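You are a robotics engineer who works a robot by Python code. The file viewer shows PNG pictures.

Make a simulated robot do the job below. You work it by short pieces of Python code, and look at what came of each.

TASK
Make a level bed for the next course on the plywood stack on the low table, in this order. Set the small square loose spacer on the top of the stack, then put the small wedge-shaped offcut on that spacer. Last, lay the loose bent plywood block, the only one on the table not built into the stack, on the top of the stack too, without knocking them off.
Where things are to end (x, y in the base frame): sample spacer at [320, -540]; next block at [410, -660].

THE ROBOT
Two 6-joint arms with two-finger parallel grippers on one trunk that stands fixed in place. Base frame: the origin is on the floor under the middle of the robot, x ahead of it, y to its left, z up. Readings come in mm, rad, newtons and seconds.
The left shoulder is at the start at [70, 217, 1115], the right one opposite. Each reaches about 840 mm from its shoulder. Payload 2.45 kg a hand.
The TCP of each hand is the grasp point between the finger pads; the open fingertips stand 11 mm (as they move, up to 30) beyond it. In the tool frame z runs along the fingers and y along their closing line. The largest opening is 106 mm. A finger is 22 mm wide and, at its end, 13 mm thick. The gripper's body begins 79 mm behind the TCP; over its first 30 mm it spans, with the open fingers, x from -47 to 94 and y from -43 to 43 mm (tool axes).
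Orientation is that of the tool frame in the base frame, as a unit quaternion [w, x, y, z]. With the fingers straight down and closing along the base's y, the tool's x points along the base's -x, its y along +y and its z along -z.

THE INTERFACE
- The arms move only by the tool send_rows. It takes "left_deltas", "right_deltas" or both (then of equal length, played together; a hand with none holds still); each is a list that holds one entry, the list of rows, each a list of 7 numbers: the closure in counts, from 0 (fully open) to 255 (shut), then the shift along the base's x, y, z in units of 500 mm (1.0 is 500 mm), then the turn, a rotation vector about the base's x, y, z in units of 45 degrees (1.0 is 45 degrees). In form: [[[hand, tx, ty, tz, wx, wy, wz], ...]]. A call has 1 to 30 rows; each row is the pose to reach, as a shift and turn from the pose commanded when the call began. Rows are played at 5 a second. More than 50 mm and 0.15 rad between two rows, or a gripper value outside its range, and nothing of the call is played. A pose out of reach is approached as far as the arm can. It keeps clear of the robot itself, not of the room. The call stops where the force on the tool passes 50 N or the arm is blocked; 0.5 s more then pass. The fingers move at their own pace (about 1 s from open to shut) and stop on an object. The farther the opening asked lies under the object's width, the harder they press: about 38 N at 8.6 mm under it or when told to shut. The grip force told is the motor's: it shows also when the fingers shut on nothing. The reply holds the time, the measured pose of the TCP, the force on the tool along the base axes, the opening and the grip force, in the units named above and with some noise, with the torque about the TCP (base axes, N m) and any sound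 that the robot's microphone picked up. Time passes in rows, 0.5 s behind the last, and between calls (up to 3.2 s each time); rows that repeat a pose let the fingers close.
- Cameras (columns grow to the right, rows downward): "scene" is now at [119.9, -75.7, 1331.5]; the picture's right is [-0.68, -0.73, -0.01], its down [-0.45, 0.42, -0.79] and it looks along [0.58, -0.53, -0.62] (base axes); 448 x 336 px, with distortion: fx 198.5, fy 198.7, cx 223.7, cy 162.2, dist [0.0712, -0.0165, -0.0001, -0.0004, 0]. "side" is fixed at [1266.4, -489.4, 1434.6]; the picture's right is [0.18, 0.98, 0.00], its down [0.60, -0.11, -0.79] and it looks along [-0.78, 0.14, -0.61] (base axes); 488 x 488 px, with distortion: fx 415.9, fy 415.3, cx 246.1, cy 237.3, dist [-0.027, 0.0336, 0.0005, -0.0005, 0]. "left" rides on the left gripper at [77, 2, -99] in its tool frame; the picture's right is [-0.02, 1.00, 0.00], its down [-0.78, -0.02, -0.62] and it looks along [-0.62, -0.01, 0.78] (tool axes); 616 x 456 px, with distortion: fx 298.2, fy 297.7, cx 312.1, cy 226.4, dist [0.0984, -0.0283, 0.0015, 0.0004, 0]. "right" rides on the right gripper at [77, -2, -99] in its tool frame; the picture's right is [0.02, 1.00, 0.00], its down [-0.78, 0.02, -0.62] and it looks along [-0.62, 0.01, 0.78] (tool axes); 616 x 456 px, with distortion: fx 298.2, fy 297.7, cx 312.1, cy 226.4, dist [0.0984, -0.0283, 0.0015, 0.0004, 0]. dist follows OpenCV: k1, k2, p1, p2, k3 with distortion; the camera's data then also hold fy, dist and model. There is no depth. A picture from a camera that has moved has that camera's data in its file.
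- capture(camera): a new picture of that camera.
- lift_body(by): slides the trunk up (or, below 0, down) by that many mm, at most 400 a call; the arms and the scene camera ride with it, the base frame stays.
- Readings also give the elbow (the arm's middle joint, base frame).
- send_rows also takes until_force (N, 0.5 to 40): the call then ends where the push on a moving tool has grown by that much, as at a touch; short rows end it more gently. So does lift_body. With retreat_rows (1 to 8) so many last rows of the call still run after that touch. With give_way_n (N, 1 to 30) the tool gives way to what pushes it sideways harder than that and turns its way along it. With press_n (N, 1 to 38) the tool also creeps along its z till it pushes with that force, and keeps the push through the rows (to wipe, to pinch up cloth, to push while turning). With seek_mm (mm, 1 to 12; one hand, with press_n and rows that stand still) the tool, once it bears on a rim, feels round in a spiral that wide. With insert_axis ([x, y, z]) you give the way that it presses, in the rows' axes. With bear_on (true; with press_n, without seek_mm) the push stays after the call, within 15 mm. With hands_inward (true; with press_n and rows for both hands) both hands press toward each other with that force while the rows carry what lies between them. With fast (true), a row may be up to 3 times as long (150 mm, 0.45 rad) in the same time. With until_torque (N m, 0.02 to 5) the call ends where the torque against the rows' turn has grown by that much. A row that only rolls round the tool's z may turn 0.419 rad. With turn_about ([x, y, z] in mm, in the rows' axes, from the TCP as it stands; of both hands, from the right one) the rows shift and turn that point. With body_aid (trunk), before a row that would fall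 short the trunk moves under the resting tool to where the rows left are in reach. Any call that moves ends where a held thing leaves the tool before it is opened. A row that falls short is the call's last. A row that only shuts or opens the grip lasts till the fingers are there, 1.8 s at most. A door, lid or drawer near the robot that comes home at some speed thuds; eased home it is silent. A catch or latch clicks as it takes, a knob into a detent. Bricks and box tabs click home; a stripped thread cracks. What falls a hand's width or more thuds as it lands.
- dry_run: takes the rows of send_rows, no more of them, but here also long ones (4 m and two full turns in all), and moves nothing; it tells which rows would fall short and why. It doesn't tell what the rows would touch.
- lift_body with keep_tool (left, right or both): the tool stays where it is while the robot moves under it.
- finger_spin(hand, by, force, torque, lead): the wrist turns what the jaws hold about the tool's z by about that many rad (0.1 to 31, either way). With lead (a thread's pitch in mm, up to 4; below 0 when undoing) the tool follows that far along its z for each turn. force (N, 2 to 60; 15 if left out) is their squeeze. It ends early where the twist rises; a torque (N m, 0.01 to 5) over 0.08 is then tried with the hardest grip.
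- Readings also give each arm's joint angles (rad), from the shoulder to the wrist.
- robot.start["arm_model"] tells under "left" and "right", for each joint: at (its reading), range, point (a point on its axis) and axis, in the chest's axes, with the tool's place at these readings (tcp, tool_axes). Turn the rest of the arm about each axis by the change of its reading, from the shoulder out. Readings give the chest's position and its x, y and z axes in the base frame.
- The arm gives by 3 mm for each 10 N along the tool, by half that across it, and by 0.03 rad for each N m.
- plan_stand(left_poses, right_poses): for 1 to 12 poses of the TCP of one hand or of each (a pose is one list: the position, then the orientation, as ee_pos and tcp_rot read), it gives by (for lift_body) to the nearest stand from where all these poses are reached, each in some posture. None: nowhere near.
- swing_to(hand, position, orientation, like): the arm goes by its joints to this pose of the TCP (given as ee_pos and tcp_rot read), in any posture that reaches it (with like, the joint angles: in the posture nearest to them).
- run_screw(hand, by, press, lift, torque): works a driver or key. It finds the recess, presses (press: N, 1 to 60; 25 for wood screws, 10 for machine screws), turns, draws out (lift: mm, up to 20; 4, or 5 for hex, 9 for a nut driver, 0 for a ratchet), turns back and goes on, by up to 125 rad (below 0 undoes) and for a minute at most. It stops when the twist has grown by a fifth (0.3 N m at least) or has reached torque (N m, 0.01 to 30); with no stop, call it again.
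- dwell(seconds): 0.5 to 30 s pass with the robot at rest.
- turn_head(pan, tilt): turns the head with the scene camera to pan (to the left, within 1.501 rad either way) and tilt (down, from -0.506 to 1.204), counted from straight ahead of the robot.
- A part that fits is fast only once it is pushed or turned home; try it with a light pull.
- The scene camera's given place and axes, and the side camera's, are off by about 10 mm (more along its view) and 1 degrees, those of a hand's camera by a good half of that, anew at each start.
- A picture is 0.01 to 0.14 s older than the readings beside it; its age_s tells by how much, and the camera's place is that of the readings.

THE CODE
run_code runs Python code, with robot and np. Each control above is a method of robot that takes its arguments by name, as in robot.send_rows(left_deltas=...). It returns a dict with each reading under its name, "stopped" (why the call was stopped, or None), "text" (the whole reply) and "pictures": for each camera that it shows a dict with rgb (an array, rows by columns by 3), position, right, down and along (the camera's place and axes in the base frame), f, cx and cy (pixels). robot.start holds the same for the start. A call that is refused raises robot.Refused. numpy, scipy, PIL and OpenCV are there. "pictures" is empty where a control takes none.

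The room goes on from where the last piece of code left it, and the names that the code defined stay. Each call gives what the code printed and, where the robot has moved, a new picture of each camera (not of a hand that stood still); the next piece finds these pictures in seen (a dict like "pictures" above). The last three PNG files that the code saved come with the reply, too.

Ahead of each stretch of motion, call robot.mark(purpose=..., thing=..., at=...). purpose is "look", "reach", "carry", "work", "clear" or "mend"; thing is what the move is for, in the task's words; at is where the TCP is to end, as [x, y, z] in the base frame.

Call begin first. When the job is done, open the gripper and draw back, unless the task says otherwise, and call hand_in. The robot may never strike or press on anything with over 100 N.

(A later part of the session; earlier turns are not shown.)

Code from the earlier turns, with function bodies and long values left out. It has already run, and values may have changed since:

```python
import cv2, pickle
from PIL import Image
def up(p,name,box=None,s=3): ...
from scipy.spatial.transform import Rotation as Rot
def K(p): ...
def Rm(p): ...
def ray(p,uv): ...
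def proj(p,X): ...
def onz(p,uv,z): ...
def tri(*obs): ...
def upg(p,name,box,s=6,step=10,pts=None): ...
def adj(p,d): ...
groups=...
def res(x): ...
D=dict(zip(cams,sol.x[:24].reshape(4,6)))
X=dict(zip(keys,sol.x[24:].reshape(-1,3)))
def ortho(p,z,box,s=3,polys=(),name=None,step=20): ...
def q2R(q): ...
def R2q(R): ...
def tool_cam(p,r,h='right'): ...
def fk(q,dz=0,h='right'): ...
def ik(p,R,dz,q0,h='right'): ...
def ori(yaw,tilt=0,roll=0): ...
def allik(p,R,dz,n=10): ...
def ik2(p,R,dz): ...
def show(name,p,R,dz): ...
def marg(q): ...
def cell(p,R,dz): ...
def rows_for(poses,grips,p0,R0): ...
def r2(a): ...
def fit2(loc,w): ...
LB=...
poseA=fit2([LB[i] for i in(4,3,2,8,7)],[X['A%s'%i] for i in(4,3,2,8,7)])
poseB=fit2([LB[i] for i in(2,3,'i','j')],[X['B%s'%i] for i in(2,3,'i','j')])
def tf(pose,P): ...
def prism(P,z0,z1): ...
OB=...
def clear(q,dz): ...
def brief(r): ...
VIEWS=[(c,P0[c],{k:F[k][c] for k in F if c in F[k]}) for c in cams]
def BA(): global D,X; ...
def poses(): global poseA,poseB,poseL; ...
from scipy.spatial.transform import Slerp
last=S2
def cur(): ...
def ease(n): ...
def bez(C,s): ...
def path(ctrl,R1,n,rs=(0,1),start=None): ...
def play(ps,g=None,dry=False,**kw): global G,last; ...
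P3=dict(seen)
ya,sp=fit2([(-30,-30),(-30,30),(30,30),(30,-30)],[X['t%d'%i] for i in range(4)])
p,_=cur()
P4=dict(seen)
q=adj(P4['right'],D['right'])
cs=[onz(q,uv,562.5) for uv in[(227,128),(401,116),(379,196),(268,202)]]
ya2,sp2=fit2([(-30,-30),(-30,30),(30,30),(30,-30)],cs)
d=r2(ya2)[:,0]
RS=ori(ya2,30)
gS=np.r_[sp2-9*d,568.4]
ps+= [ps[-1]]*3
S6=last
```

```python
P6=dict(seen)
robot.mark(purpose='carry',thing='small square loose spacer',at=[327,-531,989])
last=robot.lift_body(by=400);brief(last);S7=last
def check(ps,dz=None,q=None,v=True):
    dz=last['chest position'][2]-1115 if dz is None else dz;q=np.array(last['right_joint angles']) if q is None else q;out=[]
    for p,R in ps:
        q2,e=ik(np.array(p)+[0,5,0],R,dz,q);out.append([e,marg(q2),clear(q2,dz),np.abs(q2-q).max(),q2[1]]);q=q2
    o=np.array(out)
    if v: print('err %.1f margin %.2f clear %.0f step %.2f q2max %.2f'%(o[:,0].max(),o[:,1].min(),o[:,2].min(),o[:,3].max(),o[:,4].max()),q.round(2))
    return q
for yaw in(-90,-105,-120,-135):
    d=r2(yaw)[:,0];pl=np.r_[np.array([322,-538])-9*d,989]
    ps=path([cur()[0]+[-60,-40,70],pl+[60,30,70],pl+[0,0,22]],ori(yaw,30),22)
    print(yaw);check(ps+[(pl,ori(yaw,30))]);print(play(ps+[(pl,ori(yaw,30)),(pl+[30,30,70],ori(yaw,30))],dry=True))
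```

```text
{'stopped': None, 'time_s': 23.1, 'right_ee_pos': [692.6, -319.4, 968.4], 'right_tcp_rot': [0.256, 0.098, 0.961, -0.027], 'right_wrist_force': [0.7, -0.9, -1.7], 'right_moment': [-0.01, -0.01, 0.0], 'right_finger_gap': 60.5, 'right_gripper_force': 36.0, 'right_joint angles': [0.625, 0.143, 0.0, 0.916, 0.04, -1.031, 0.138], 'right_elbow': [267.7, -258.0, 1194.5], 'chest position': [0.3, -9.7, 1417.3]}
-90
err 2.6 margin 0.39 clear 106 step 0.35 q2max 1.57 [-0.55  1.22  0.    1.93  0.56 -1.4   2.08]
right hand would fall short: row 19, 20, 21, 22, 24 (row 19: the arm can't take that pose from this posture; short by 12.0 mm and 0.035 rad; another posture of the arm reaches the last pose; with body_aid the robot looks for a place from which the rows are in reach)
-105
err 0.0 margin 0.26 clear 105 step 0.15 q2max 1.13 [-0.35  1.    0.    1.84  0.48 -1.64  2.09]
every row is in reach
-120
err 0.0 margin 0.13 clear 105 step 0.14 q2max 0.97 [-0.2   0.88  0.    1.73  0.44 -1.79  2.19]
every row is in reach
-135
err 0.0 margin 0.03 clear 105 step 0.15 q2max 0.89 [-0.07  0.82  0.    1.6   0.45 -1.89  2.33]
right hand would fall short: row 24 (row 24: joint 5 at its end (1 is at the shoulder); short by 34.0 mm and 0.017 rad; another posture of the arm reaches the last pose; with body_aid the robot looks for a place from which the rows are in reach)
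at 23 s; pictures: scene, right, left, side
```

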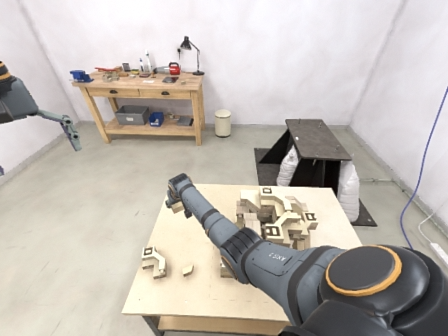

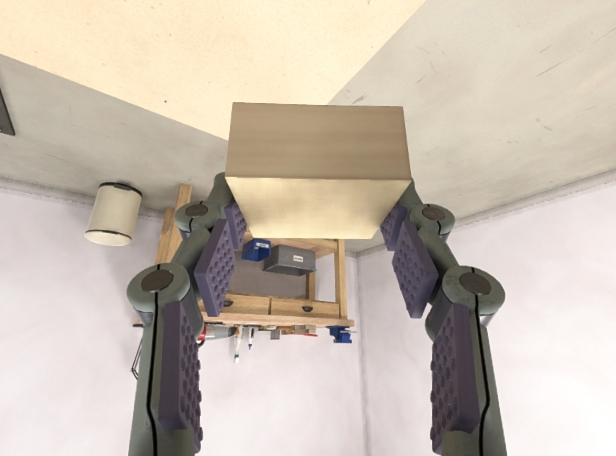

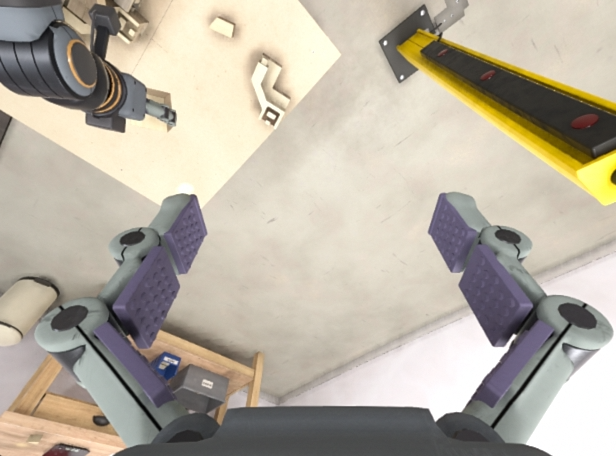

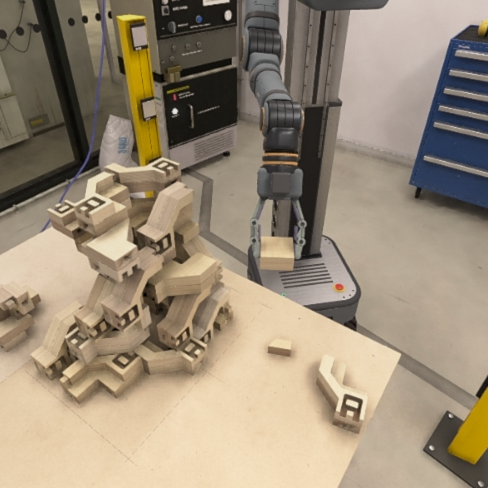

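```python
P7=dict(seen)
yaw=-108;d=r2(yaw)[:,0];pl=np.r_[np.array([322,-538])-9*d,989];RP=ori(yaw,30)
ps=path([cur()[0]+[-60,-40,70],pl+[70,40,70],pl+[0,0,25]],RP,22,rs=(0,.97))
check(ps);t=play(ps,dry=True);print(t);assert 'every row' in t
play(ps);S8=last
```

```text
err 0.0 margin 0.20 clear 130 step 0.15 q2max 1.10 [-0.35  1.1   0.    1.88  0.6  -1.67  2.19]
every row is in reach
time_s: 28.6
right_ee_pos: [323.8, -529.5, 1013.7]
right_tcp_rot: [0.153, 0.781, 0.569, -0.207]
right_wrist_force: [-0.5, 0.4, 0.1]
right_moment: [0.0, -0.02, -0.03]
right_finger_gap: 60.5
right_gripper_force: 36.2
right_joint angles: [-0.37, 1.138, 0.0, 1.897, 0.621, -1.663, 2.211]
right_elbow: [54.4, -485.3, 1289.8]
right joints allow a turn about the tool's z of: [0.698, -5.061]
chest position: [-0.7, -10.5, 1415.7]
at 29 s; pictures: scene, right, side
```

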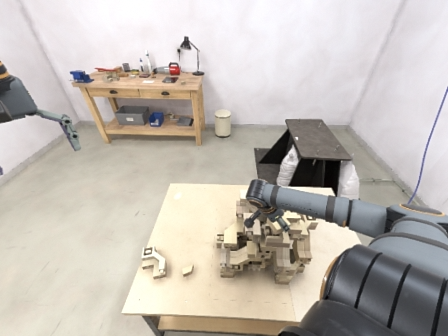

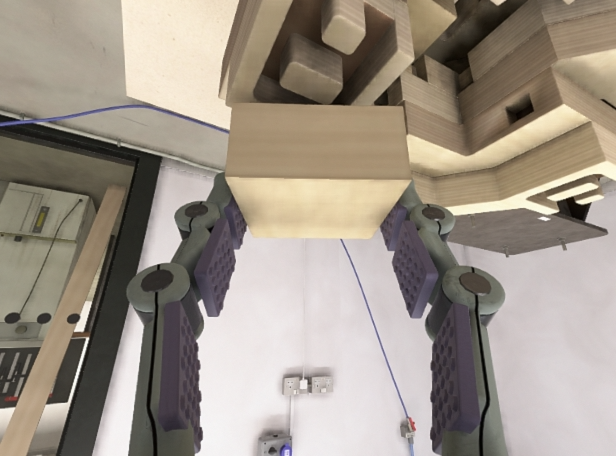

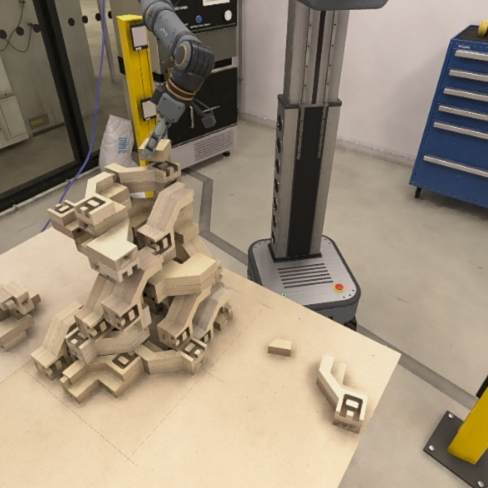

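```python
P8=dict(seen);q=adj(P8['right'],D['right'])
def z3(P,z): return np.c_[P,np.full(len(P),z)]
mp=np.r_[z3(tf(poseA,list(LB.values())),953.6),z3(tf(poseB,list(LB.values())),953.6)]
upg(q,'a.png',(200,0,616,270),3.4,step=20,pts=mp)
# spacer in tool frame
q6=adj(P6['right'],D['right']);R6=q2R(S6['right_tcp_rot']);p6=np.array(S6['right_ee_pos'])
for z in(562,563.5,565):
    cs=np.array([onz(q6,uv,z) for uv in[(225,176),(411,179.5),(373,238),(254,237)]]);print(z,cs.mean(0),np.linalg.norm(cs-np.roll(cs,1,0),axis=1))
cs=np.array([onz(q6,uv,563.5) for uv in[(225,176),(411,179.5),(373,238),(254,237)]])
cst=(cs-p6)@R6;p,R=cur();now=cst@R.T+p;print(now,now.mean(0))
upg(adj(P8['side'],D['side']),'b.png',(100,110,210,200),10,pts=np.r_[now,mp[:11]])
```

```text
562 [ 702.925 -322.046  562.   ] [63.358 62.428 62.27  63.525]
563.5 [ 699.462 -321.412  563.5  ] [61.501 60.598 60.445 61.663]
565 [ 695.999 -320.778  565.   ] [59.644 58.768 58.62  59.801]
[[ 301.186 -497.495 1006.961]
 [ 358.546 -517.037 1007.213]
 [ 340.082 -574.593 1006.972]
 [ 281.379 -555.719 1006.712]] [ 320.298 -536.211 1006.965]
at 29 s; pictures: a.png, b.png
```

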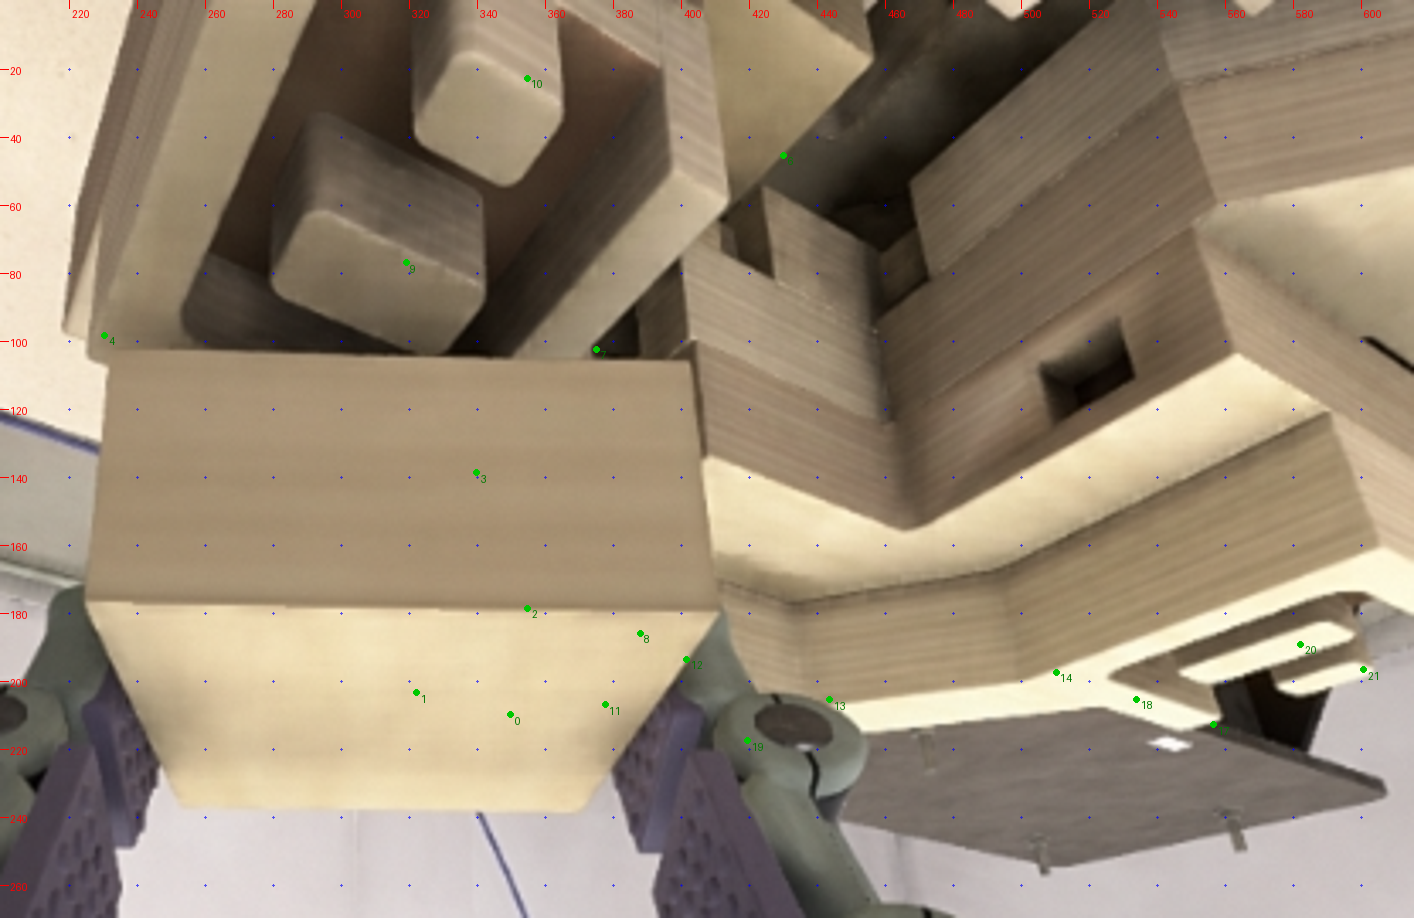

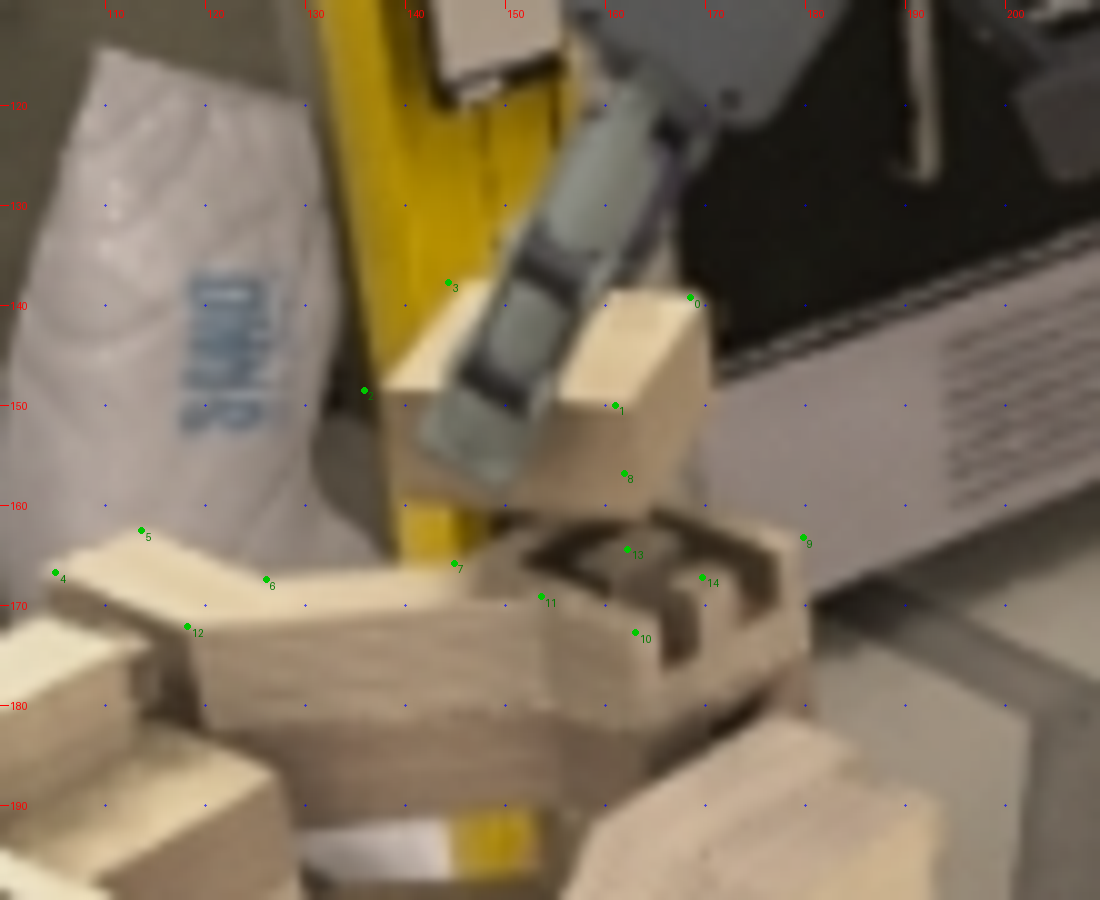

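```python
VIEWS.append(('right',P8['right'],dict(Ai=(311,83),A4=(225.5,104),B2=(434,207.5),B3=(498,199.5),Bi=(572,191.5),Bj=(589,198.8),B4=(605,160.5))))
VIEWS[2][2].update(B4=(113.5,200.5));groups[5].append('B4')
p,R=cur();tp=np.array([324.5,-533.5])
ps=[(np.r_[p[:2]+(tp-p[:2])*min(1,(i+1)/3),z],RP) for i,z in enumerate([1009,1004,999,995,992.5,990.5,989,987.5,986,984.5,983,981.5])]
play(ps,until_force=3);S9=last
```

```text
time_s: 31.1
right_ee_pos: [325.8, -533.7, 990.4]
right_tcp_rot: [0.152, 0.783, 0.566, -0.211]
right_wrist_force: [-0.3, -0.4, 0.5]
right_moment: [0.03, -0.03, 0.0]
right_finger_gap: 60.1
right_gripper_force: 35.7
right_joint angles: [-0.312, 0.983, 0.0, 1.822, 0.475, -1.679, 2.114]
right_elbow: [48.3, -464.9, 1252.7]
right joints allow a turn about the tool's z of: [0.873, -5.061]
chest position: [-0.7, -10.5, 1415.7]
stopped in row 10 (right hand): the force on the tool changed by as much as was asked; the commanded pose now lies on the row's line, as far along as the tool got
at 31 s; pictures: scene, right, side
```

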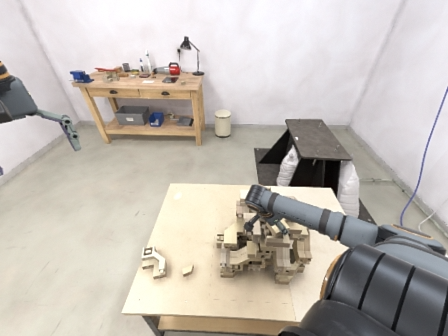

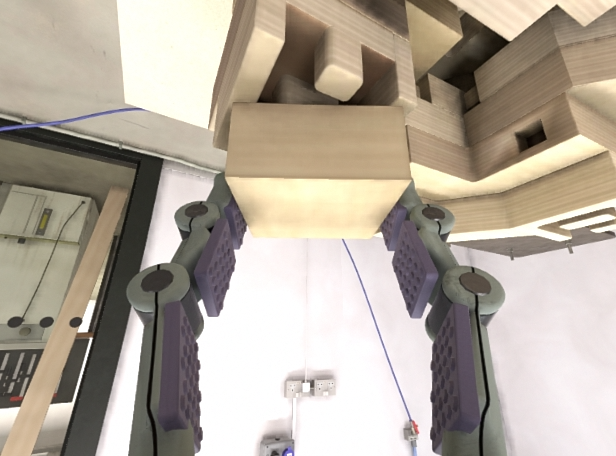

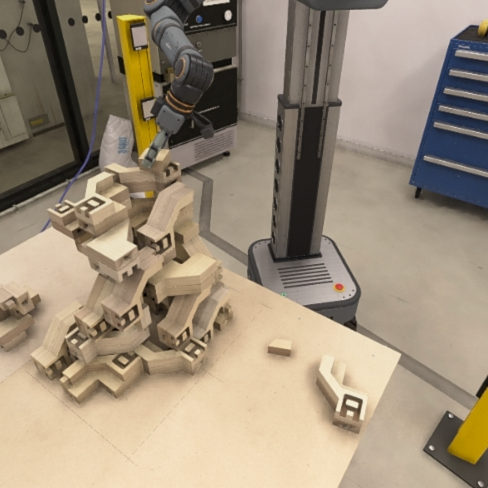

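```python
P9=dict(seen)
BA();poses()
for k in('w0','w1','w2','w3','Ai','Bi','b2','tabc'):print(k,X[k].round(1))
def cent(P):
    P=np.array(P)[:,:2];Q=np.roll(P,-1,0);c=P[:,0]*Q[:,1]-P[:,1]*Q[:,0];return ((P+Q)*c[:,None]).sum(0)/(3*c.sum()),abs(c.sum())/2
wc=cent([X['w%d'%i] for i in range(4)])[0];print(wc)
for tilt in(15,20,25):
    for dz in(-100,-50):
        print('pick',tilt,dz,end=' ');check([(np.r_[wc,571],ori(-112,tilt))],dz)
    for yaw in(-108,-120):
        for dz in(300,345):
            print('place',tilt,yaw,dz,end=' ');check([((322,-538-5,z),ori(yaw,tilt)) for z in(1065,1045,1020)],dz)
```

```text
{'left': array([-1.82 ,  4.211, -8.421, -0.006, -0.006,  0.009]), 'right': array([-1.304,  1.399,  4.373,  0.01 , -0.   , -0.01 ]), 'side': array([ 0.284, -5.588, -2.094, -0.   , -0.01 ,  0.004]), 'scene': array([-2.294, -9.233,  4.212,  0.003,  0.   , -0.002])} [  4.439 -21.995  10.352  10.551] 2.9744008983491312 0.5159694012616641
(np.float64(44.767456472242095), array([ 312.699, -655.49 ])) (np.float64(-45.6173469537086), array([ 334.669, -654.948])) (np.float64(-31.95129220838409), array([ 680.358, -180.027]))
w0 [ 589.8 -274.4  566.7]
w1 [ 605.  -235.9  566.7]
w2 [ 632.1 -246.6  566.7]
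w3 [ 609.6 -301.4  566.8]
Ai [ 324.4 -518.2  957.4]
Bi [ 473.  -667.8  957.4]
b2 [ 733.5 -180.7  596.9]
tabc [675.6  44.  538.4]
[ 609.865 -265.072]
pick 15 -100 err 0.0 margin 0.38 clear 163 step 1.21 q2max -0.02 [ 0.86 -0.02  0.    0.62 -0.25 -1.57  1.98]
pick 15 -50 err 5.7 margin 0.16 clear 183 step 1.63 q2max -0.02 [ 1.   -0.02  0.    0.19 -0.26 -1.29  2.05]
place 15 -108 300 err 38.5 margin 0.56 clear 135 step 0.77 q2max 1.57 [-0.59  1.57  0.    1.77  1.2  -1.18  2.24]
place 15 -108 345 err 19.9 margin 0.51 clear 146 step 0.72 q2max 1.57 [-0.57  1.4   0.    1.74  1.05 -1.18  2.19]
place 15 -120 300 err 31.0 margin 0.58 clear 139 step 0.81 q2max 1.57 [-0.58  1.57  0.    1.75  1.25 -1.21  2.4 ]
place 15 -120 345 err 12.8 margin 0.52 clear 146 step 0.78 q2max 1.57 [-0.45  1.26  0.    1.7   0.99 -1.34  2.3 ]
pick 20 -100 err 0.0 margin 0.36 clear 178 step 1.37 q2max -0.04 [ 0.94 -0.04  0.    0.45 -0.34 -1.54  2.03]
pick 20 -50 err 13.2 margin 0.16 clear 186 step 1.63 q2max -0.04 [ 1.   -0.04  0.    0.19 -0.35 -1.33  2.09]
place 20 -108 300 err 30.2 margin 0.55 clear 137 step 0.67 q2max 1.57 [-0.6   1.57  0.    1.82  1.1  -1.23  2.32]
place 20 -108 345 err 11.5 margin 0.50 clear 144 step 0.63 q2max 1.57 [-0.45  1.22  0.    1.76  0.83 -1.37  2.17]
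place 20 -120 300 err 20.7 margin 0.54 clear 142 step 0.74 q2max 1.57 [-0.58  1.57  0.    1.79  1.17 -1.27  2.47]
place 20 -120 345 err 2.5 margin 0.50 clear 144 step 0.70 q2max 1.57 [-0.35  1.12  0.    1.7   0.8  -1.5   2.27]
pick 25 -100 err 3.8 margin 0.16 clear 197 step 1.63 q2max -0.07 [ 1.07 -0.07  0.    0.19 -0.43 -1.46  2.11]
pick 25 -50 err 21.3 margin 0.16 clear 188 step 1.63 q2max -0.06 [ 0.99 -0.06  0.    0.19 -0.43 -1.36  2.13]
place 25 -108 300 err 21.0 margin 0.54 clear 139 step 0.59 q2max 1.57 [-0.61  1.57  0.    1.86  1.02 -1.29  2.39]
place 25 -108 345 err 2.0 margin 0.49 clear 141 step 0.59 q2max 1.57 [-0.38  1.09  0.    1.77  0.65 -1.51  2.13]
place 25 -120 300 err 9.8 margin 0.42 clear 140 step 0.67 q2max 1.57 [-0.37  1.26  0.    1.8   0.87 -1.59  2.36]
place 25 -120 345 err 0.0 margin 0.37 clear 140 step 0.40 q2max 1.26 [-0.27  1.    0.    1.7   0.63 -1.64  2.23]
at 31 s; pictures: none, as the robot has not moved
```

```python
qn=np.array(last['right_joint angles'])
def c1(p,R,dz,q):
    q2,e=ik(np.array(p,float)+[0,2,0],R,dz,q);return ('%.2f/%.2f'%(q2[1],marg(q2)) if e<.3 else 'x%.0f'%e).ljust(10)
for tilt in(15,20,25,30):
    for yaw in(-115,-125,-135,-145,-160,90,110,130):
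        q=qn.copy()
        if yaw>0:q[6]=-1.2
        d=r2(yaw)[:,0];xy=np.array([322,-538])-tilt*.3*d
        print(tilt,str(yaw).rjust(5),*[c1(np.r_[xy,z],ori(yaw,tilt),dz,q) for dz in(300,348) for z in(1020,1045,1070)])
for tilt in(15,20,25,30):
    print(tilt,*[c1(np.r_[wc-tilt*.3*r2(-112)[:,0],570],ori(-112,tilt),dz,[.9,0,0,.6,-.3,-1.5,2]) for dz in(-50,-75,-100,-125,-150,-200)])
```

```text
15  -115 x14        x24        x34        1.25/0.68  x3         x15       
15  -125 x8         x18        x27        1.18/0.59  1.40/0.57  x9        
15  -135 x3         x13        x22        1.12/0.52  1.29/0.48  x4        
15  -145 1.44/0.30  x8         x17        1.09/0.43  1.23/0.37  1.48/0.29 
15  -160 1.32/0.13  x3         x12        1.06/0.24  1.17/0.19  1.34/0.13 
15    90 x23        x34        x44        1.47/0.52  x12        x24       
15   110 x10        x21        x30        1.25/0.70  1.52/0.56  x11       
15   130 1.57/0.51  x10        x19        1.15/0.48  1.29/0.52  x1        
20  -115 x3         x14        x24        1.10/0.51  1.28/0.58  x4        
20  -125 1.36/0.53  x6         x16        1.04/0.43  1.18/0.45  1.39/0.53 
20  -135 1.24/0.40  1.52/0.37  x9         1.00/0.36  1.11/0.36  1.25/0.40 
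20  -145 1.17/0.32  1.32/0.31  x3         0.97/0.31  1.06/0.30  1.18/0.32 
20  -160 1.11/0.20  1.23/0.16  1.38/0.11  0.94/0.26  1.03/0.24  1.12/0.20 
20    90 x16        x27        x36        1.32/0.70  x4         x17       
20   110 1.50/0.64  x10        x19        1.15/0.54  1.28/0.60  1.57/0.56 
20   130 1.25/0.42  1.40/0.50  x5         1.05/0.38  1.15/0.39  1.26/0.42 
25  -115 1.26/0.43  x3         x12        0.98/0.39  1.11/0.39  1.28/0.44 
25  -125 1.14/0.30  1.30/0.35  x3         0.92/0.30  1.03/0.29  1.15/0.30 
25  -135 1.06/0.20  1.18/0.21  1.33/0.27  0.89/0.24  0.97/0.21  1.07/0.20 
25  -145 1.01/0.14  1.11/0.13  1.22/0.14  0.86/0.19  0.94/0.16  1.02/0.14 
25  -160 0.98/0.08  1.05/0.06  1.14/0.05  0.85/0.14  0.91/0.11  0.98/0.08 
25    90 x7         x18        x28        1.22/0.66  1.39/0.67  x7        
25   110 1.27/0.46  1.44/0.56  x7         1.07/0.41  1.16/0.42  1.28/0.46 
25   130 1.12/0.24  1.21/0.24  1.31/0.27  0.97/0.25  1.05/0.24  1.12/0.24 
30  -115 1.07/0.25  1.23/0.28  x0         0.87/0.29  0.97/0.26  1.08/0.25 
30  -125 0.98/0.15  1.09/0.14  1.22/0.16  0.82/0.21  0.90/0.17  0.99/0.15 
30  -135 0.93/0.07  1.01/0.05  1.10/0.03  0.79/0.14  0.86/0.10  0.93/0.07 
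30  -145 0.89/0.01  x3         x5         0.77/0.10  0.83/0.05  0.90/0.01 
30  -160 x8         x13        x15        0.76/0.05  0.82/0.00  x8        
30    90 1.41/0.67  x8         x18        1.13/0.53  1.25/0.58  1.43/0.66 
30   110 1.15/0.29  1.25/0.31  1.37/0.37  1.00/0.28  1.07/0.28  1.16/0.29 
30   130 1.02/0.10  1.09/0.08  1.16/0.07  0.91/0.15  0.97/0.12  1.03/0.09 
15 x7         -0.02/0.32 -0.02/0.38 -0.02/0.35 -0.02/0.27 -0.02/0.13
20 x15        x6         -0.05/0.34 -0.05/0.35 -0.05/0.28 -0.05/0.14
25 x24        x15        x6         -0.08/0.30 -0.08/0.31 -0.08/0.15
30 x33        x24        x16        x8         x1         -0.11/0.18
at 31 s; pictures: none, as the robot has not moved
```

```python
p,R=cur()
RW=ori(-112,20);dW=r2(-112)[:,0];wc=np.array([611.,-265.5])
gW=np.r_[wc-6.5*dW,574.];hW=gW-70*RW[:,2]
up1=p-R[:,2]*50+[0,0,3]
a=[(p,R)]*3+[(p+(up1-p)*s,R) for s in(.12,.36,.67,1)]
C=[up1,up1+[10,30,35],hW+[-80,-60,410],hW+[0,0,400]]
ss=np.linspace(0,1,300);PP=np.array([bez(C,s) for s in ss]);l=np.r_[0,np.cumsum(np.linalg.norm(np.diff(PP,axis=0),axis=1))]
from scipy.interpolate import CubicHermiteSpline
def flow(C,R0,R1,n,v0=0,v1=0,rs=(0,1)):
    ss=np.linspace(0,1,300);PP=np.array([bez(C,s) for s in ss]);l=np.r_[0,np.cumsum(np.linalg.norm(np.diff(PP,axis=0),axis=1))]
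    h=CubicHermiteSpline([0,n],[0,l[-1]],[v0,v1])(np.arange(1,n+1));sl=Slerp([0,1],Rot.from_matrix([R0,R1]))
    return [(bez(C,np.interp(e,l,ss)),sl(np.clip((e/l[-1]-rs[0])/(rs[1]-rs[0]),0,1)).as_matrix()) for e in h]
b=flow(C,R,RW,15,v0=15)
check(a+b);t=play(a+b,dry=True);print(t);assert 'every row' in t
robot.mark(purpose='clear',thing='small square loose spacer',at=up1.round().tolist())
play(a,g=[90,55,40,40,40,40,40]);S10=last;P10=dict(last['pictures'])
robot.mark(purpose='reach',thing='small wedge-shaped offcut',at=gW.round().tolist())
play(b,g=[40]*5+[55]*10);S11=last
print(P10.keys())
if 'right' in P10: Image.fromarray(P10['right']['rgb']).save('a.png')
```

```text
err 27.3 margin 0.00 clear 107 step 0.21 q2max 1.08 [ 0.96 -0.09  0.    0.62 -0.37 -1.73  2.  ]
right hand would fall short: row 10, 11, 12, 13, 14, 15, 16, 17, 18, 19, 20, 21, 22 (row 10: joint 5 at its end (1 is at the shoulder); short by 7.0 mm and 0.0 rad; another posture of the arm reaches the last pose; with body_aid the robot looks for a place from which the rows are in reach)
Traceback (most recent call last):
  File "code29", line 15, in <module>
    check(a+b);t=play(a+b,dry=True);print(t);assert 'every row' in t
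                                                    ^^^^^^^^^^^^^^^^
AssertionError
at 31 s; pictures: scene, side
```

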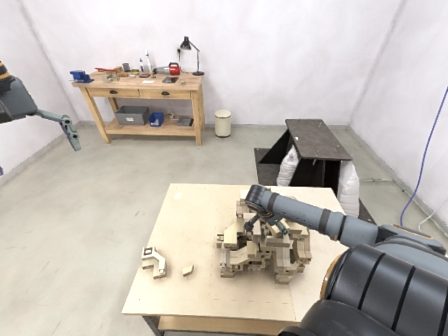

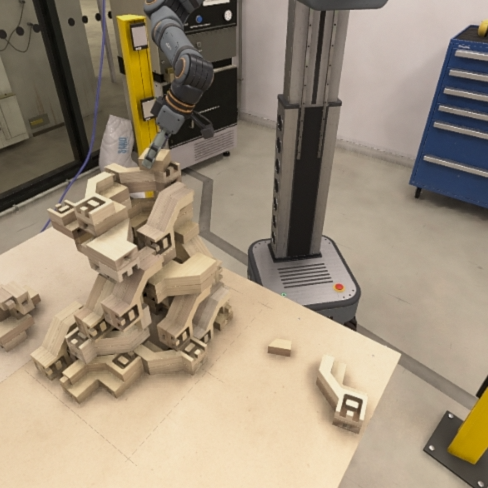

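```python
SPC=(cst@R.T+p)[:,:2]+[1,2]
def fill(P,z0,z1):
    P=np.array(P,'f4');lo=P.min(0);hi=P.max(0)
    return prism(P,z0,z1)+[[x,y,z1] for x in np.arange(lo[0],hi[0],6) for y in np.arange(lo[1],hi[1],6) if cv2.pointPolygonTest(P,(float(x),float(y)),False)>0]
OB2=np.r_[OB,fill(SPC,955,985)]
from scipy.spatial import cKDTree
def tipclear(ps,gap,ob,extra=None):
    T=cKDTree(ob);F_=np.array([(x,s*(gap/2+y),z) for x in(-11,0,11) for s in(-1,1) for y in(0,13) for z in(24,10,-5)]+[(94,y,-79) for y in(-15,15)])
    if extra is not None: F_=np.r_[F_,extra]
    return [int(T.query(F_@R.T+p)[0].min()) for p,R in ps]
up1=p+[4,12,42]
a=[(p,R)]*3+[(p+(up1-p)*s,R) for s in(.12,.36,.67,1)]
hW=gW-55*RW[:,2]
for C,rs in [([up1,up1+[10,10,22],hW+[-50,-200,400],hW+[0,0,400]],(0,.4)),([up1,up1+[15,15,22],hW+[-120,-150,395],hW+[0,0,400]],(0,.3))]:
    b=flow(C,R,RW,15,v0=13,rs=rs)
    check(a+b);print(tipclear(a+b,89,OB2));print(play(a+b,dry=True))
```

```text
err 0.0 margin 0.04 clear 107 step 0.14 q2max 1.14 [ 0.95 -0.09  0.    0.59 -0.36 -1.7   2.01]
[11, 11, 11, 12, 13, 15, 24, 27, 31, 41, 54, 77, 90, 104, 128, 157, 186, 214, 237, 254, 265, 269]
every row is in reach
err 1.7 margin 0.00 clear 107 step 0.16 q2max 1.14 [ 0.95 -0.09  0.    0.59 -0.36 -1.7   2.01]
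[11, 11, 11, 12, 13, 15, 24, 27, 34, 44, 64, 84, 91, 105, 128, 156, 185, 212, 235, 253, 265, 269]
every row is in reach
at 31 s; pictures: scene, side
```

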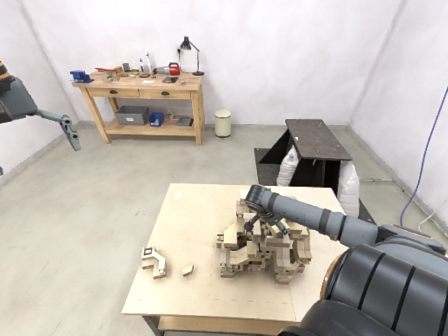

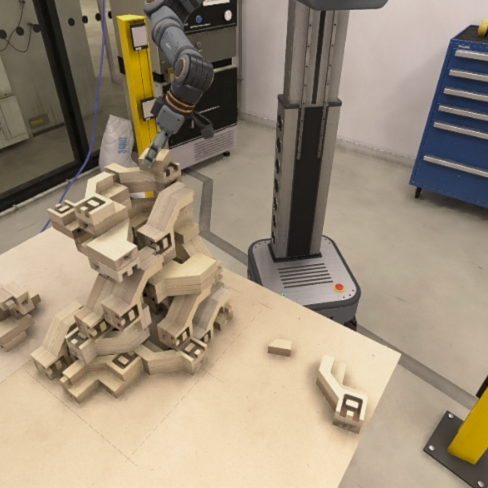

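```python
up1=p+[4,12,47]
a=[(p,R)]*3+[(p+(up1-p)*s,R) for s in(.12,.36,.67,1)]
b=flow([up1,up1+[10,8,16],hW+[-45,-205,395],hW+[0,0,400]],R,RW,15,v0=13,rs=(0,.4))
check(a+b);t=play(a+b,dry=True);assert 'every row' in t,t
robot.mark(purpose='clear',thing='small square loose spacer',at=b[-1][0].round().tolist())
play(a+b,g=[90,55]+[40]*14+[60]*6);S10=last
robot.mark(purpose='reach',thing='small wedge-shaped offcut',at=gW.round().tolist())
assert last['stopped'] is None and np.linalg.norm(cur()[0]-b[-1][0])<8
last=robot.lift_body(by=-400);brief(last);S11=last
```

```text
err 0.0 margin 0.04 clear 107 step 0.15 q2max 1.18 [ 0.95 -0.09  0.    0.59 -0.36 -1.7   2.01]
time_s: 37.9
right_ee_pos: [618.8, -242.2, 1024.2]
right_tcp_rot: [0.099, 0.813, 0.554, -0.146]
right_wrist_force: [0.4, -0.1, -0.2]
right_moment: [0.0, 0.0, 0.02]
right_finger_gap: 81.0
right_gripper_force: 0.1
right_joint angles: [0.93, -0.089, 0.0, 0.623, -0.379, -1.709, 1.998]
right_elbow: [327.0, -188.9, 1263.1]
right joints allow a turn about the tool's z of: [0.873, -4.887]
chest position: [-1.6, -9.0, 1416.7]
{'stopped': None, 'time_s': 43.3, 'right_ee_pos': [619.9, -241.0, 624.1], 'right_tcp_rot': [0.099, 0.813, 0.554, -0.146], 'right_wrist_force': [-0.4, 0.2, -0.1], 'right_moment': [-0.03, 0.01, -0.03], 'right_finger_gap': 81.0, 'right_gripper_force': 0.2, 'right_joint angles': [0.934, -0.087, 0.0, 0.614, -0.377, -1.703, 1.998], 'right_elbow': [327.4, -189.4, 864.3], 'chest position': [-0.4, -6.8, 1017.6]}
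at 43 s; pictures: scene, right, left, side
```

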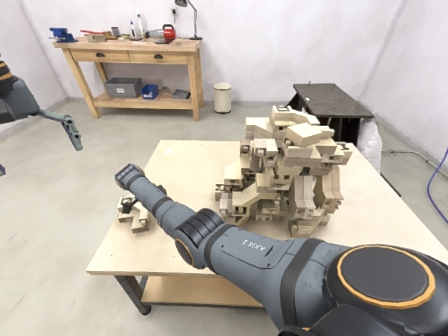

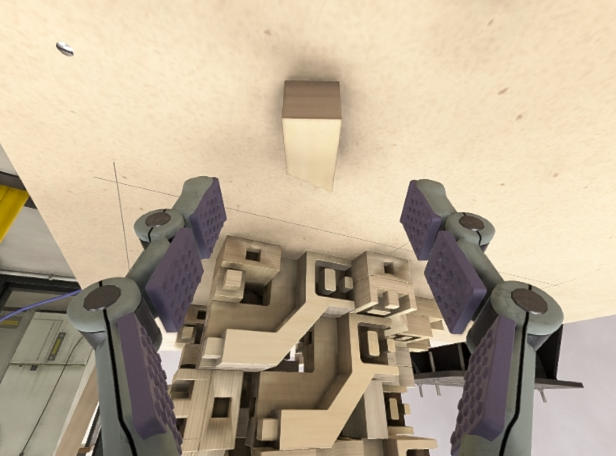

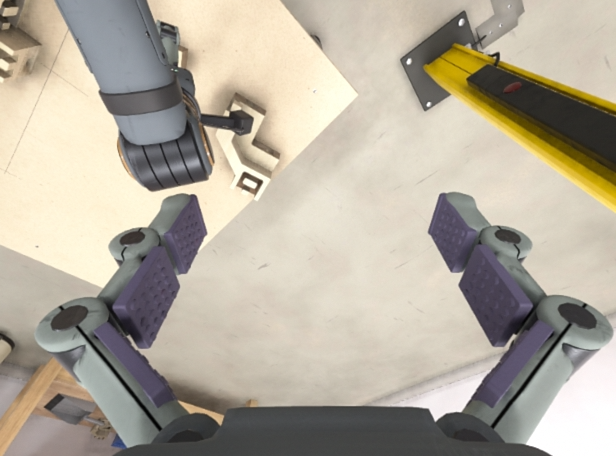

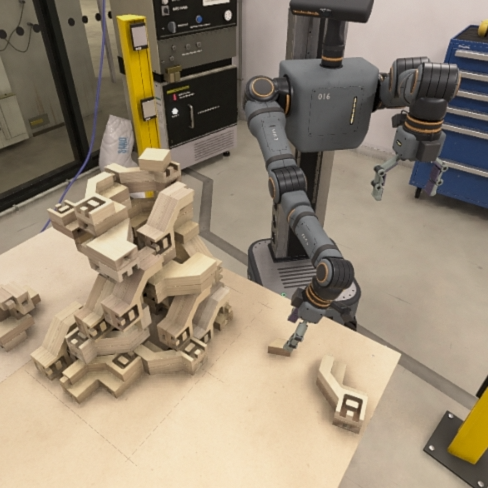

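```python
P11=dict(seen)
upg(adj(P11['right'],D['right']),'a.png',(250,60,380,210),6,pts=np.array([X['w%d'%i] for i in range(4)]))
upg(adj(P11['side'],D['side']),'b.png',(110,130,200,200),10,pts=z3(SPC,985))
upg(adj(P11['scene'],D['scene']),'c.png',(265,100,355,170),10,pts=z3(SPC,985))
```

```text
at 43 s; pictures: a.png, b.png, c.png
```

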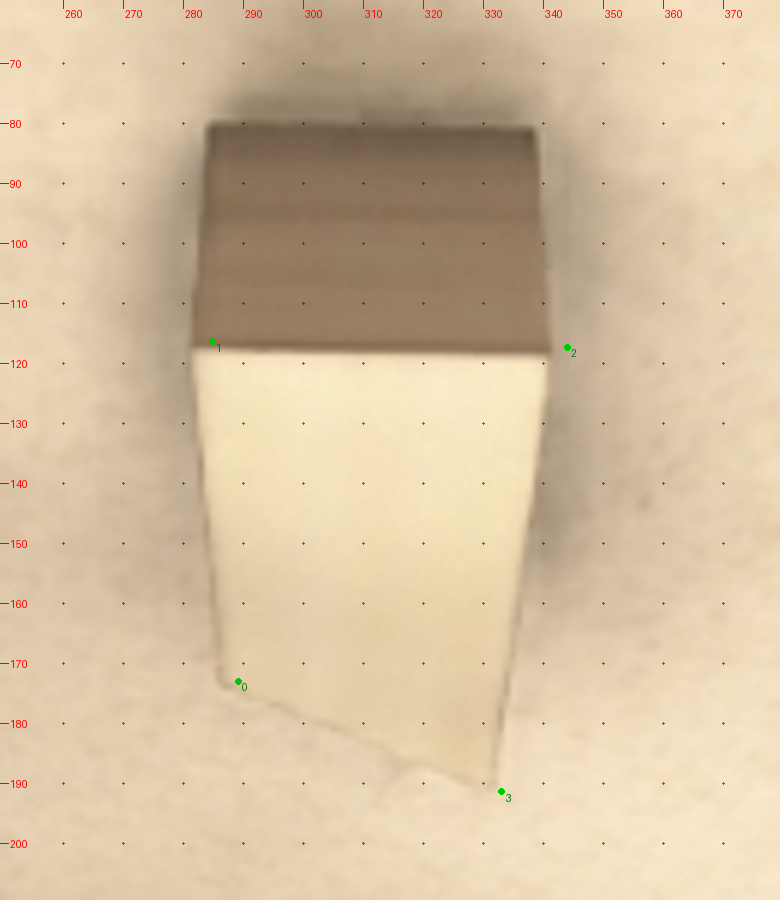

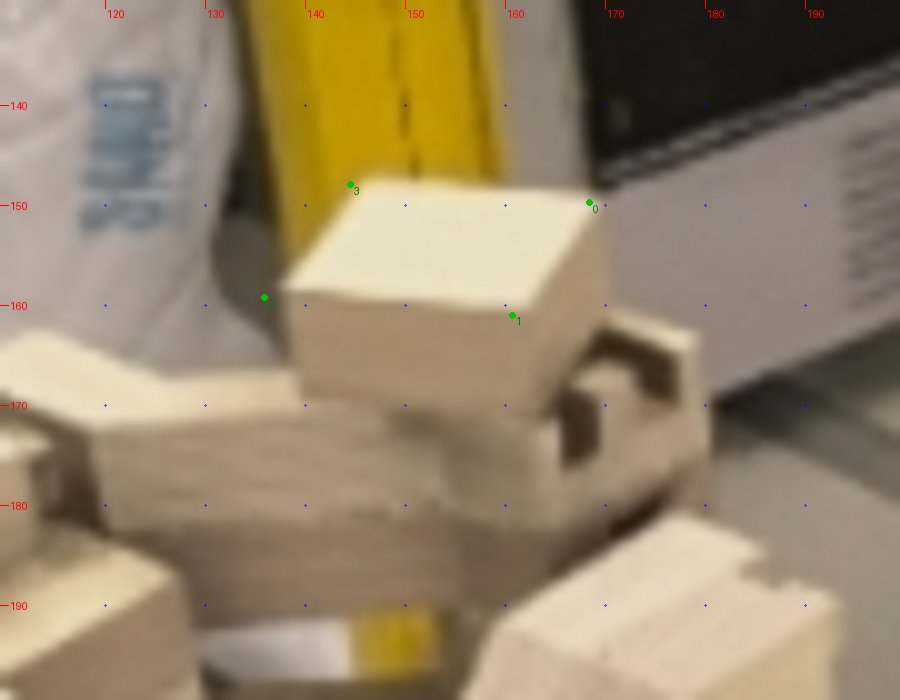

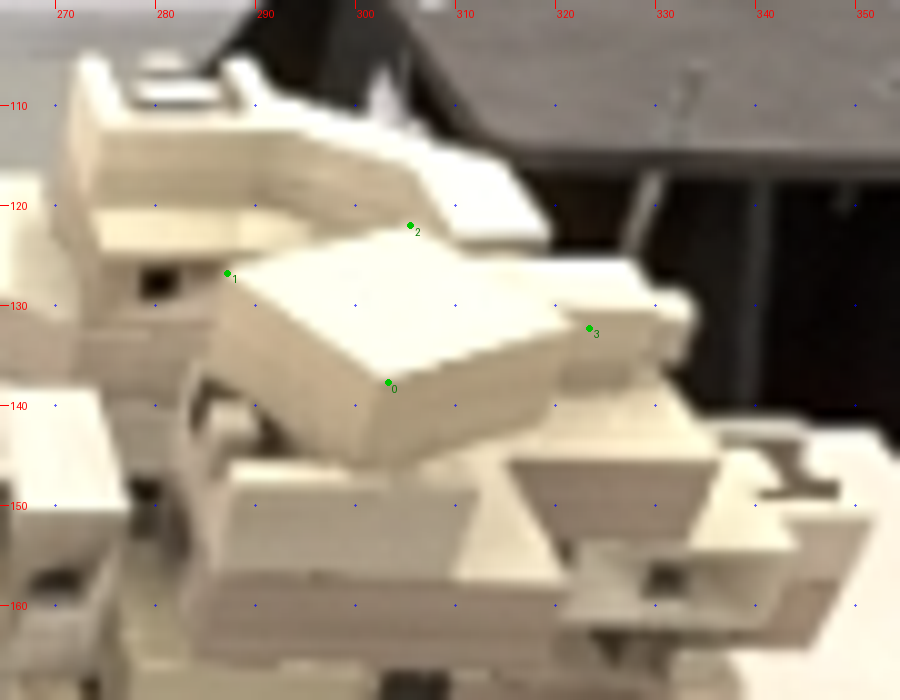

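```python
VIEWS.append(('right',P11['right'],dict(w0=(286,173.5),w1=(281.3,117.3),w2=(341.3,118.5),w3=(332,191.5),wb1=(284,79.7),wb2=(338.7,80.7))));groups[0]+=['wb1','wb2']
VIEWS.append(('side',P11['side'],dict(u0=(169.3,148.7),u1=(162,160.4),u2=(137.7,158.2),u3=(146,147.2),Bi=(93,202.5),A8=(118.5,172))))
VIEWS.append(('scene',P11['scene'],dict(u0=(303,137.7),u1=(287,127),u2=(305,122.2),u3=(322,132.2),Bi=(282,108.8))));groups.append(['u0','u1','u2','u3'])
BA();poses()
for k in X:
    if k[0] in 'uw' or k in('Ai','Bi','b2'):print(k,X[k].round(1))
WP=np.array([X['w%d'%i] for i in range(4)]);UP=np.array([X['u%d'%i] for i in range(4)])
wc=cent(WP)[0];print(wc,UP.mean(0))
mid=WP[:,:2].mean(0);nW=np.array([-dW[1],dW[0]])
gW=np.r_[wc+nW*((mid-wc)@nW)-9*dW,573.5];print(gW)
ps=path([gW],RW,6);t=play(ps,dry=True);assert 'every row' in t,t
play(ps,g=[70,85,85,85,85,85]);S12=last
```

```text
{'left': array([ -1.746,   3.831, -10.208,  -0.006,  -0.007,   0.009]), 'right': array([-1.319,  2.151,  3.503,  0.009, -0.001, -0.01 ]), 'side': array([-0.28 , -6.758, -1.326, -0.   , -0.011,  0.004]), 'scene': array([-2.738, -9.986,  2.93 ,  0.003,  0.   , -0.001])} [  3.325 -23.106  10.351  10.537] 3.981051849264456 0.5085427060157335
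(np.float64(44.80701873196195), array([ 312.774, -655.145])) (np.float64(-45.57344779138502), array([ 334.742, -654.548])) (np.float64(-31.936230924779093), array([ 679.35 , -179.523]))
Ai [ 324.4 -517.8  958.3]
Bi [ 473.1 -667.4  958.3]
b2 [ 732.5 -180.3  598.1]
u0 [ 304.1 -496.9  988.3]
u1 [ 361.  -516.3  988.1]
u2 [ 342.1 -572.4  988.3]
u3 [ 285.9 -553.2  988.3]
w0 [ 588.6 -273.6  568.1]
w1 [ 603.9 -235.2  568.1]
w2 [ 631.1 -246.2  568.1]
w3 [ 609.4 -300.8  568. ]
wb1 [ 604.2 -234.6  539.8]
wb2 [ 631.3 -245.4  539.8]
[ 608.951 -264.521] [ 323.277 -534.674  988.238]
[ 611.524 -255.853  573.5  ]
time_s: 45.0
right_ee_pos: [610.5, -256.6, 575.9]
right_tcp_rot: [0.095, 0.817, 0.551, -0.143]
right_wrist_force: [0.2, -0.4, -0.5]
right_moment: [-0.01, -0.02, -0.01]
right_finger_gap: 71.0
right_gripper_force: 0.1
right_joint angles: [0.935, -0.054, 0.0, 0.459, -0.351, -1.546, 2.039]
right_elbow: [326.1, -200.8, 863.7]
right joints allow a turn about the tool's z of: [0.873, -4.887]
chest position: [-0.4, -6.8, 1017.6]
at 45 s; pictures: scene, right, side
```

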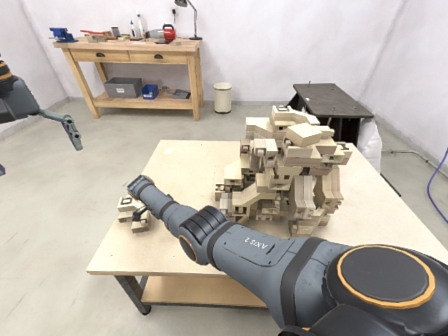

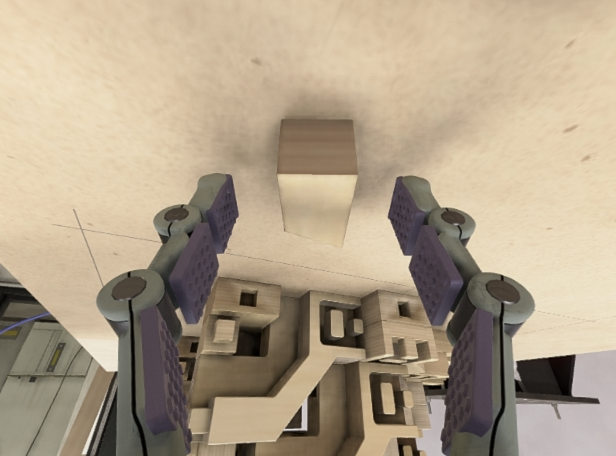

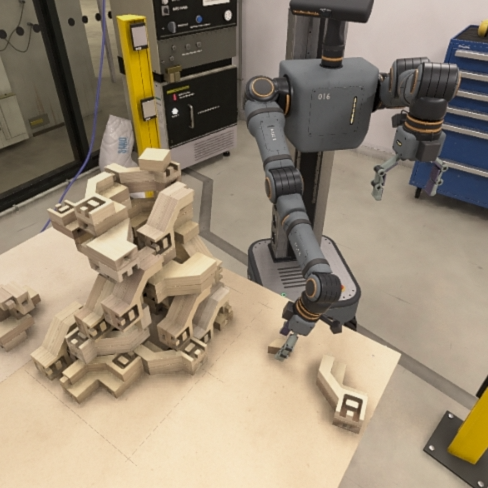

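```python
P12=dict(seen)
p,R=cur()
play([(p,R)]*3,g=[150,203,203]);S13=last;P13=dict(last['pictures'])
if 'right' not in P13: P13['right']=robot.capture(camera='right')['pictures']['right']
Image.fromarray(P13['right']['rgb']).save('a.png')
assert 24<last['right_finger_gap']<33 and last['right_gripper_force']>20 and abs(last['right_wrist_force'][2])<8
robot.mark(purpose='carry',thing='small wedge-shaped offcut',at=[330,-530,1025])
last=robot.lift_body(by=400);brief(last);S14=last
```

```text
time_s: 46.9
right_ee_pos: [610.8, -257.8, 573.1]
right_tcp_rot: [0.094, 0.817, 0.551, -0.142]
right_wrist_force: [-0.2, -0.2, -0.3]
right_mean force: [-0.01, -0.01, 0.1]
right_moment: [0.0, 0.01, -0.01]
right_finger_gap: 29.8
right_gripper_force: 29.3
right_joint angles: [0.934, -0.052, 0.0, 0.463, -0.347, -1.546, 2.035]
right_elbow: [328.8, -198.9, 863.3]
right joints allow a turn about the tool's z of: [0.873, -4.887]
chest position: [-0.4, -6.9, 1017.6]
{'stopped': None, 'time_s': 52.3, 'right_ee_pos': [610.8, -258.6, 974.6], 'right_tcp_rot': [0.094, 0.817, 0.551, -0.142], 'right_wrist_force': [0.5, -0.3, -0.8], 'right_moment': [-0.01, -0.02, 0.01], 'right_finger_gap': 29.8, 'right_gripper_force': 29.6, 'right_joint angles': [0.927, -0.056, 0.0, 0.475, -0.349, -1.553, 2.037], 'right_elbow': [325.5, -200.1, 1262.8], 'chest position': [-0.3, -8.7, 1416.5]}
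at 52 s; pictures: scene, right, left, side, a.png
```

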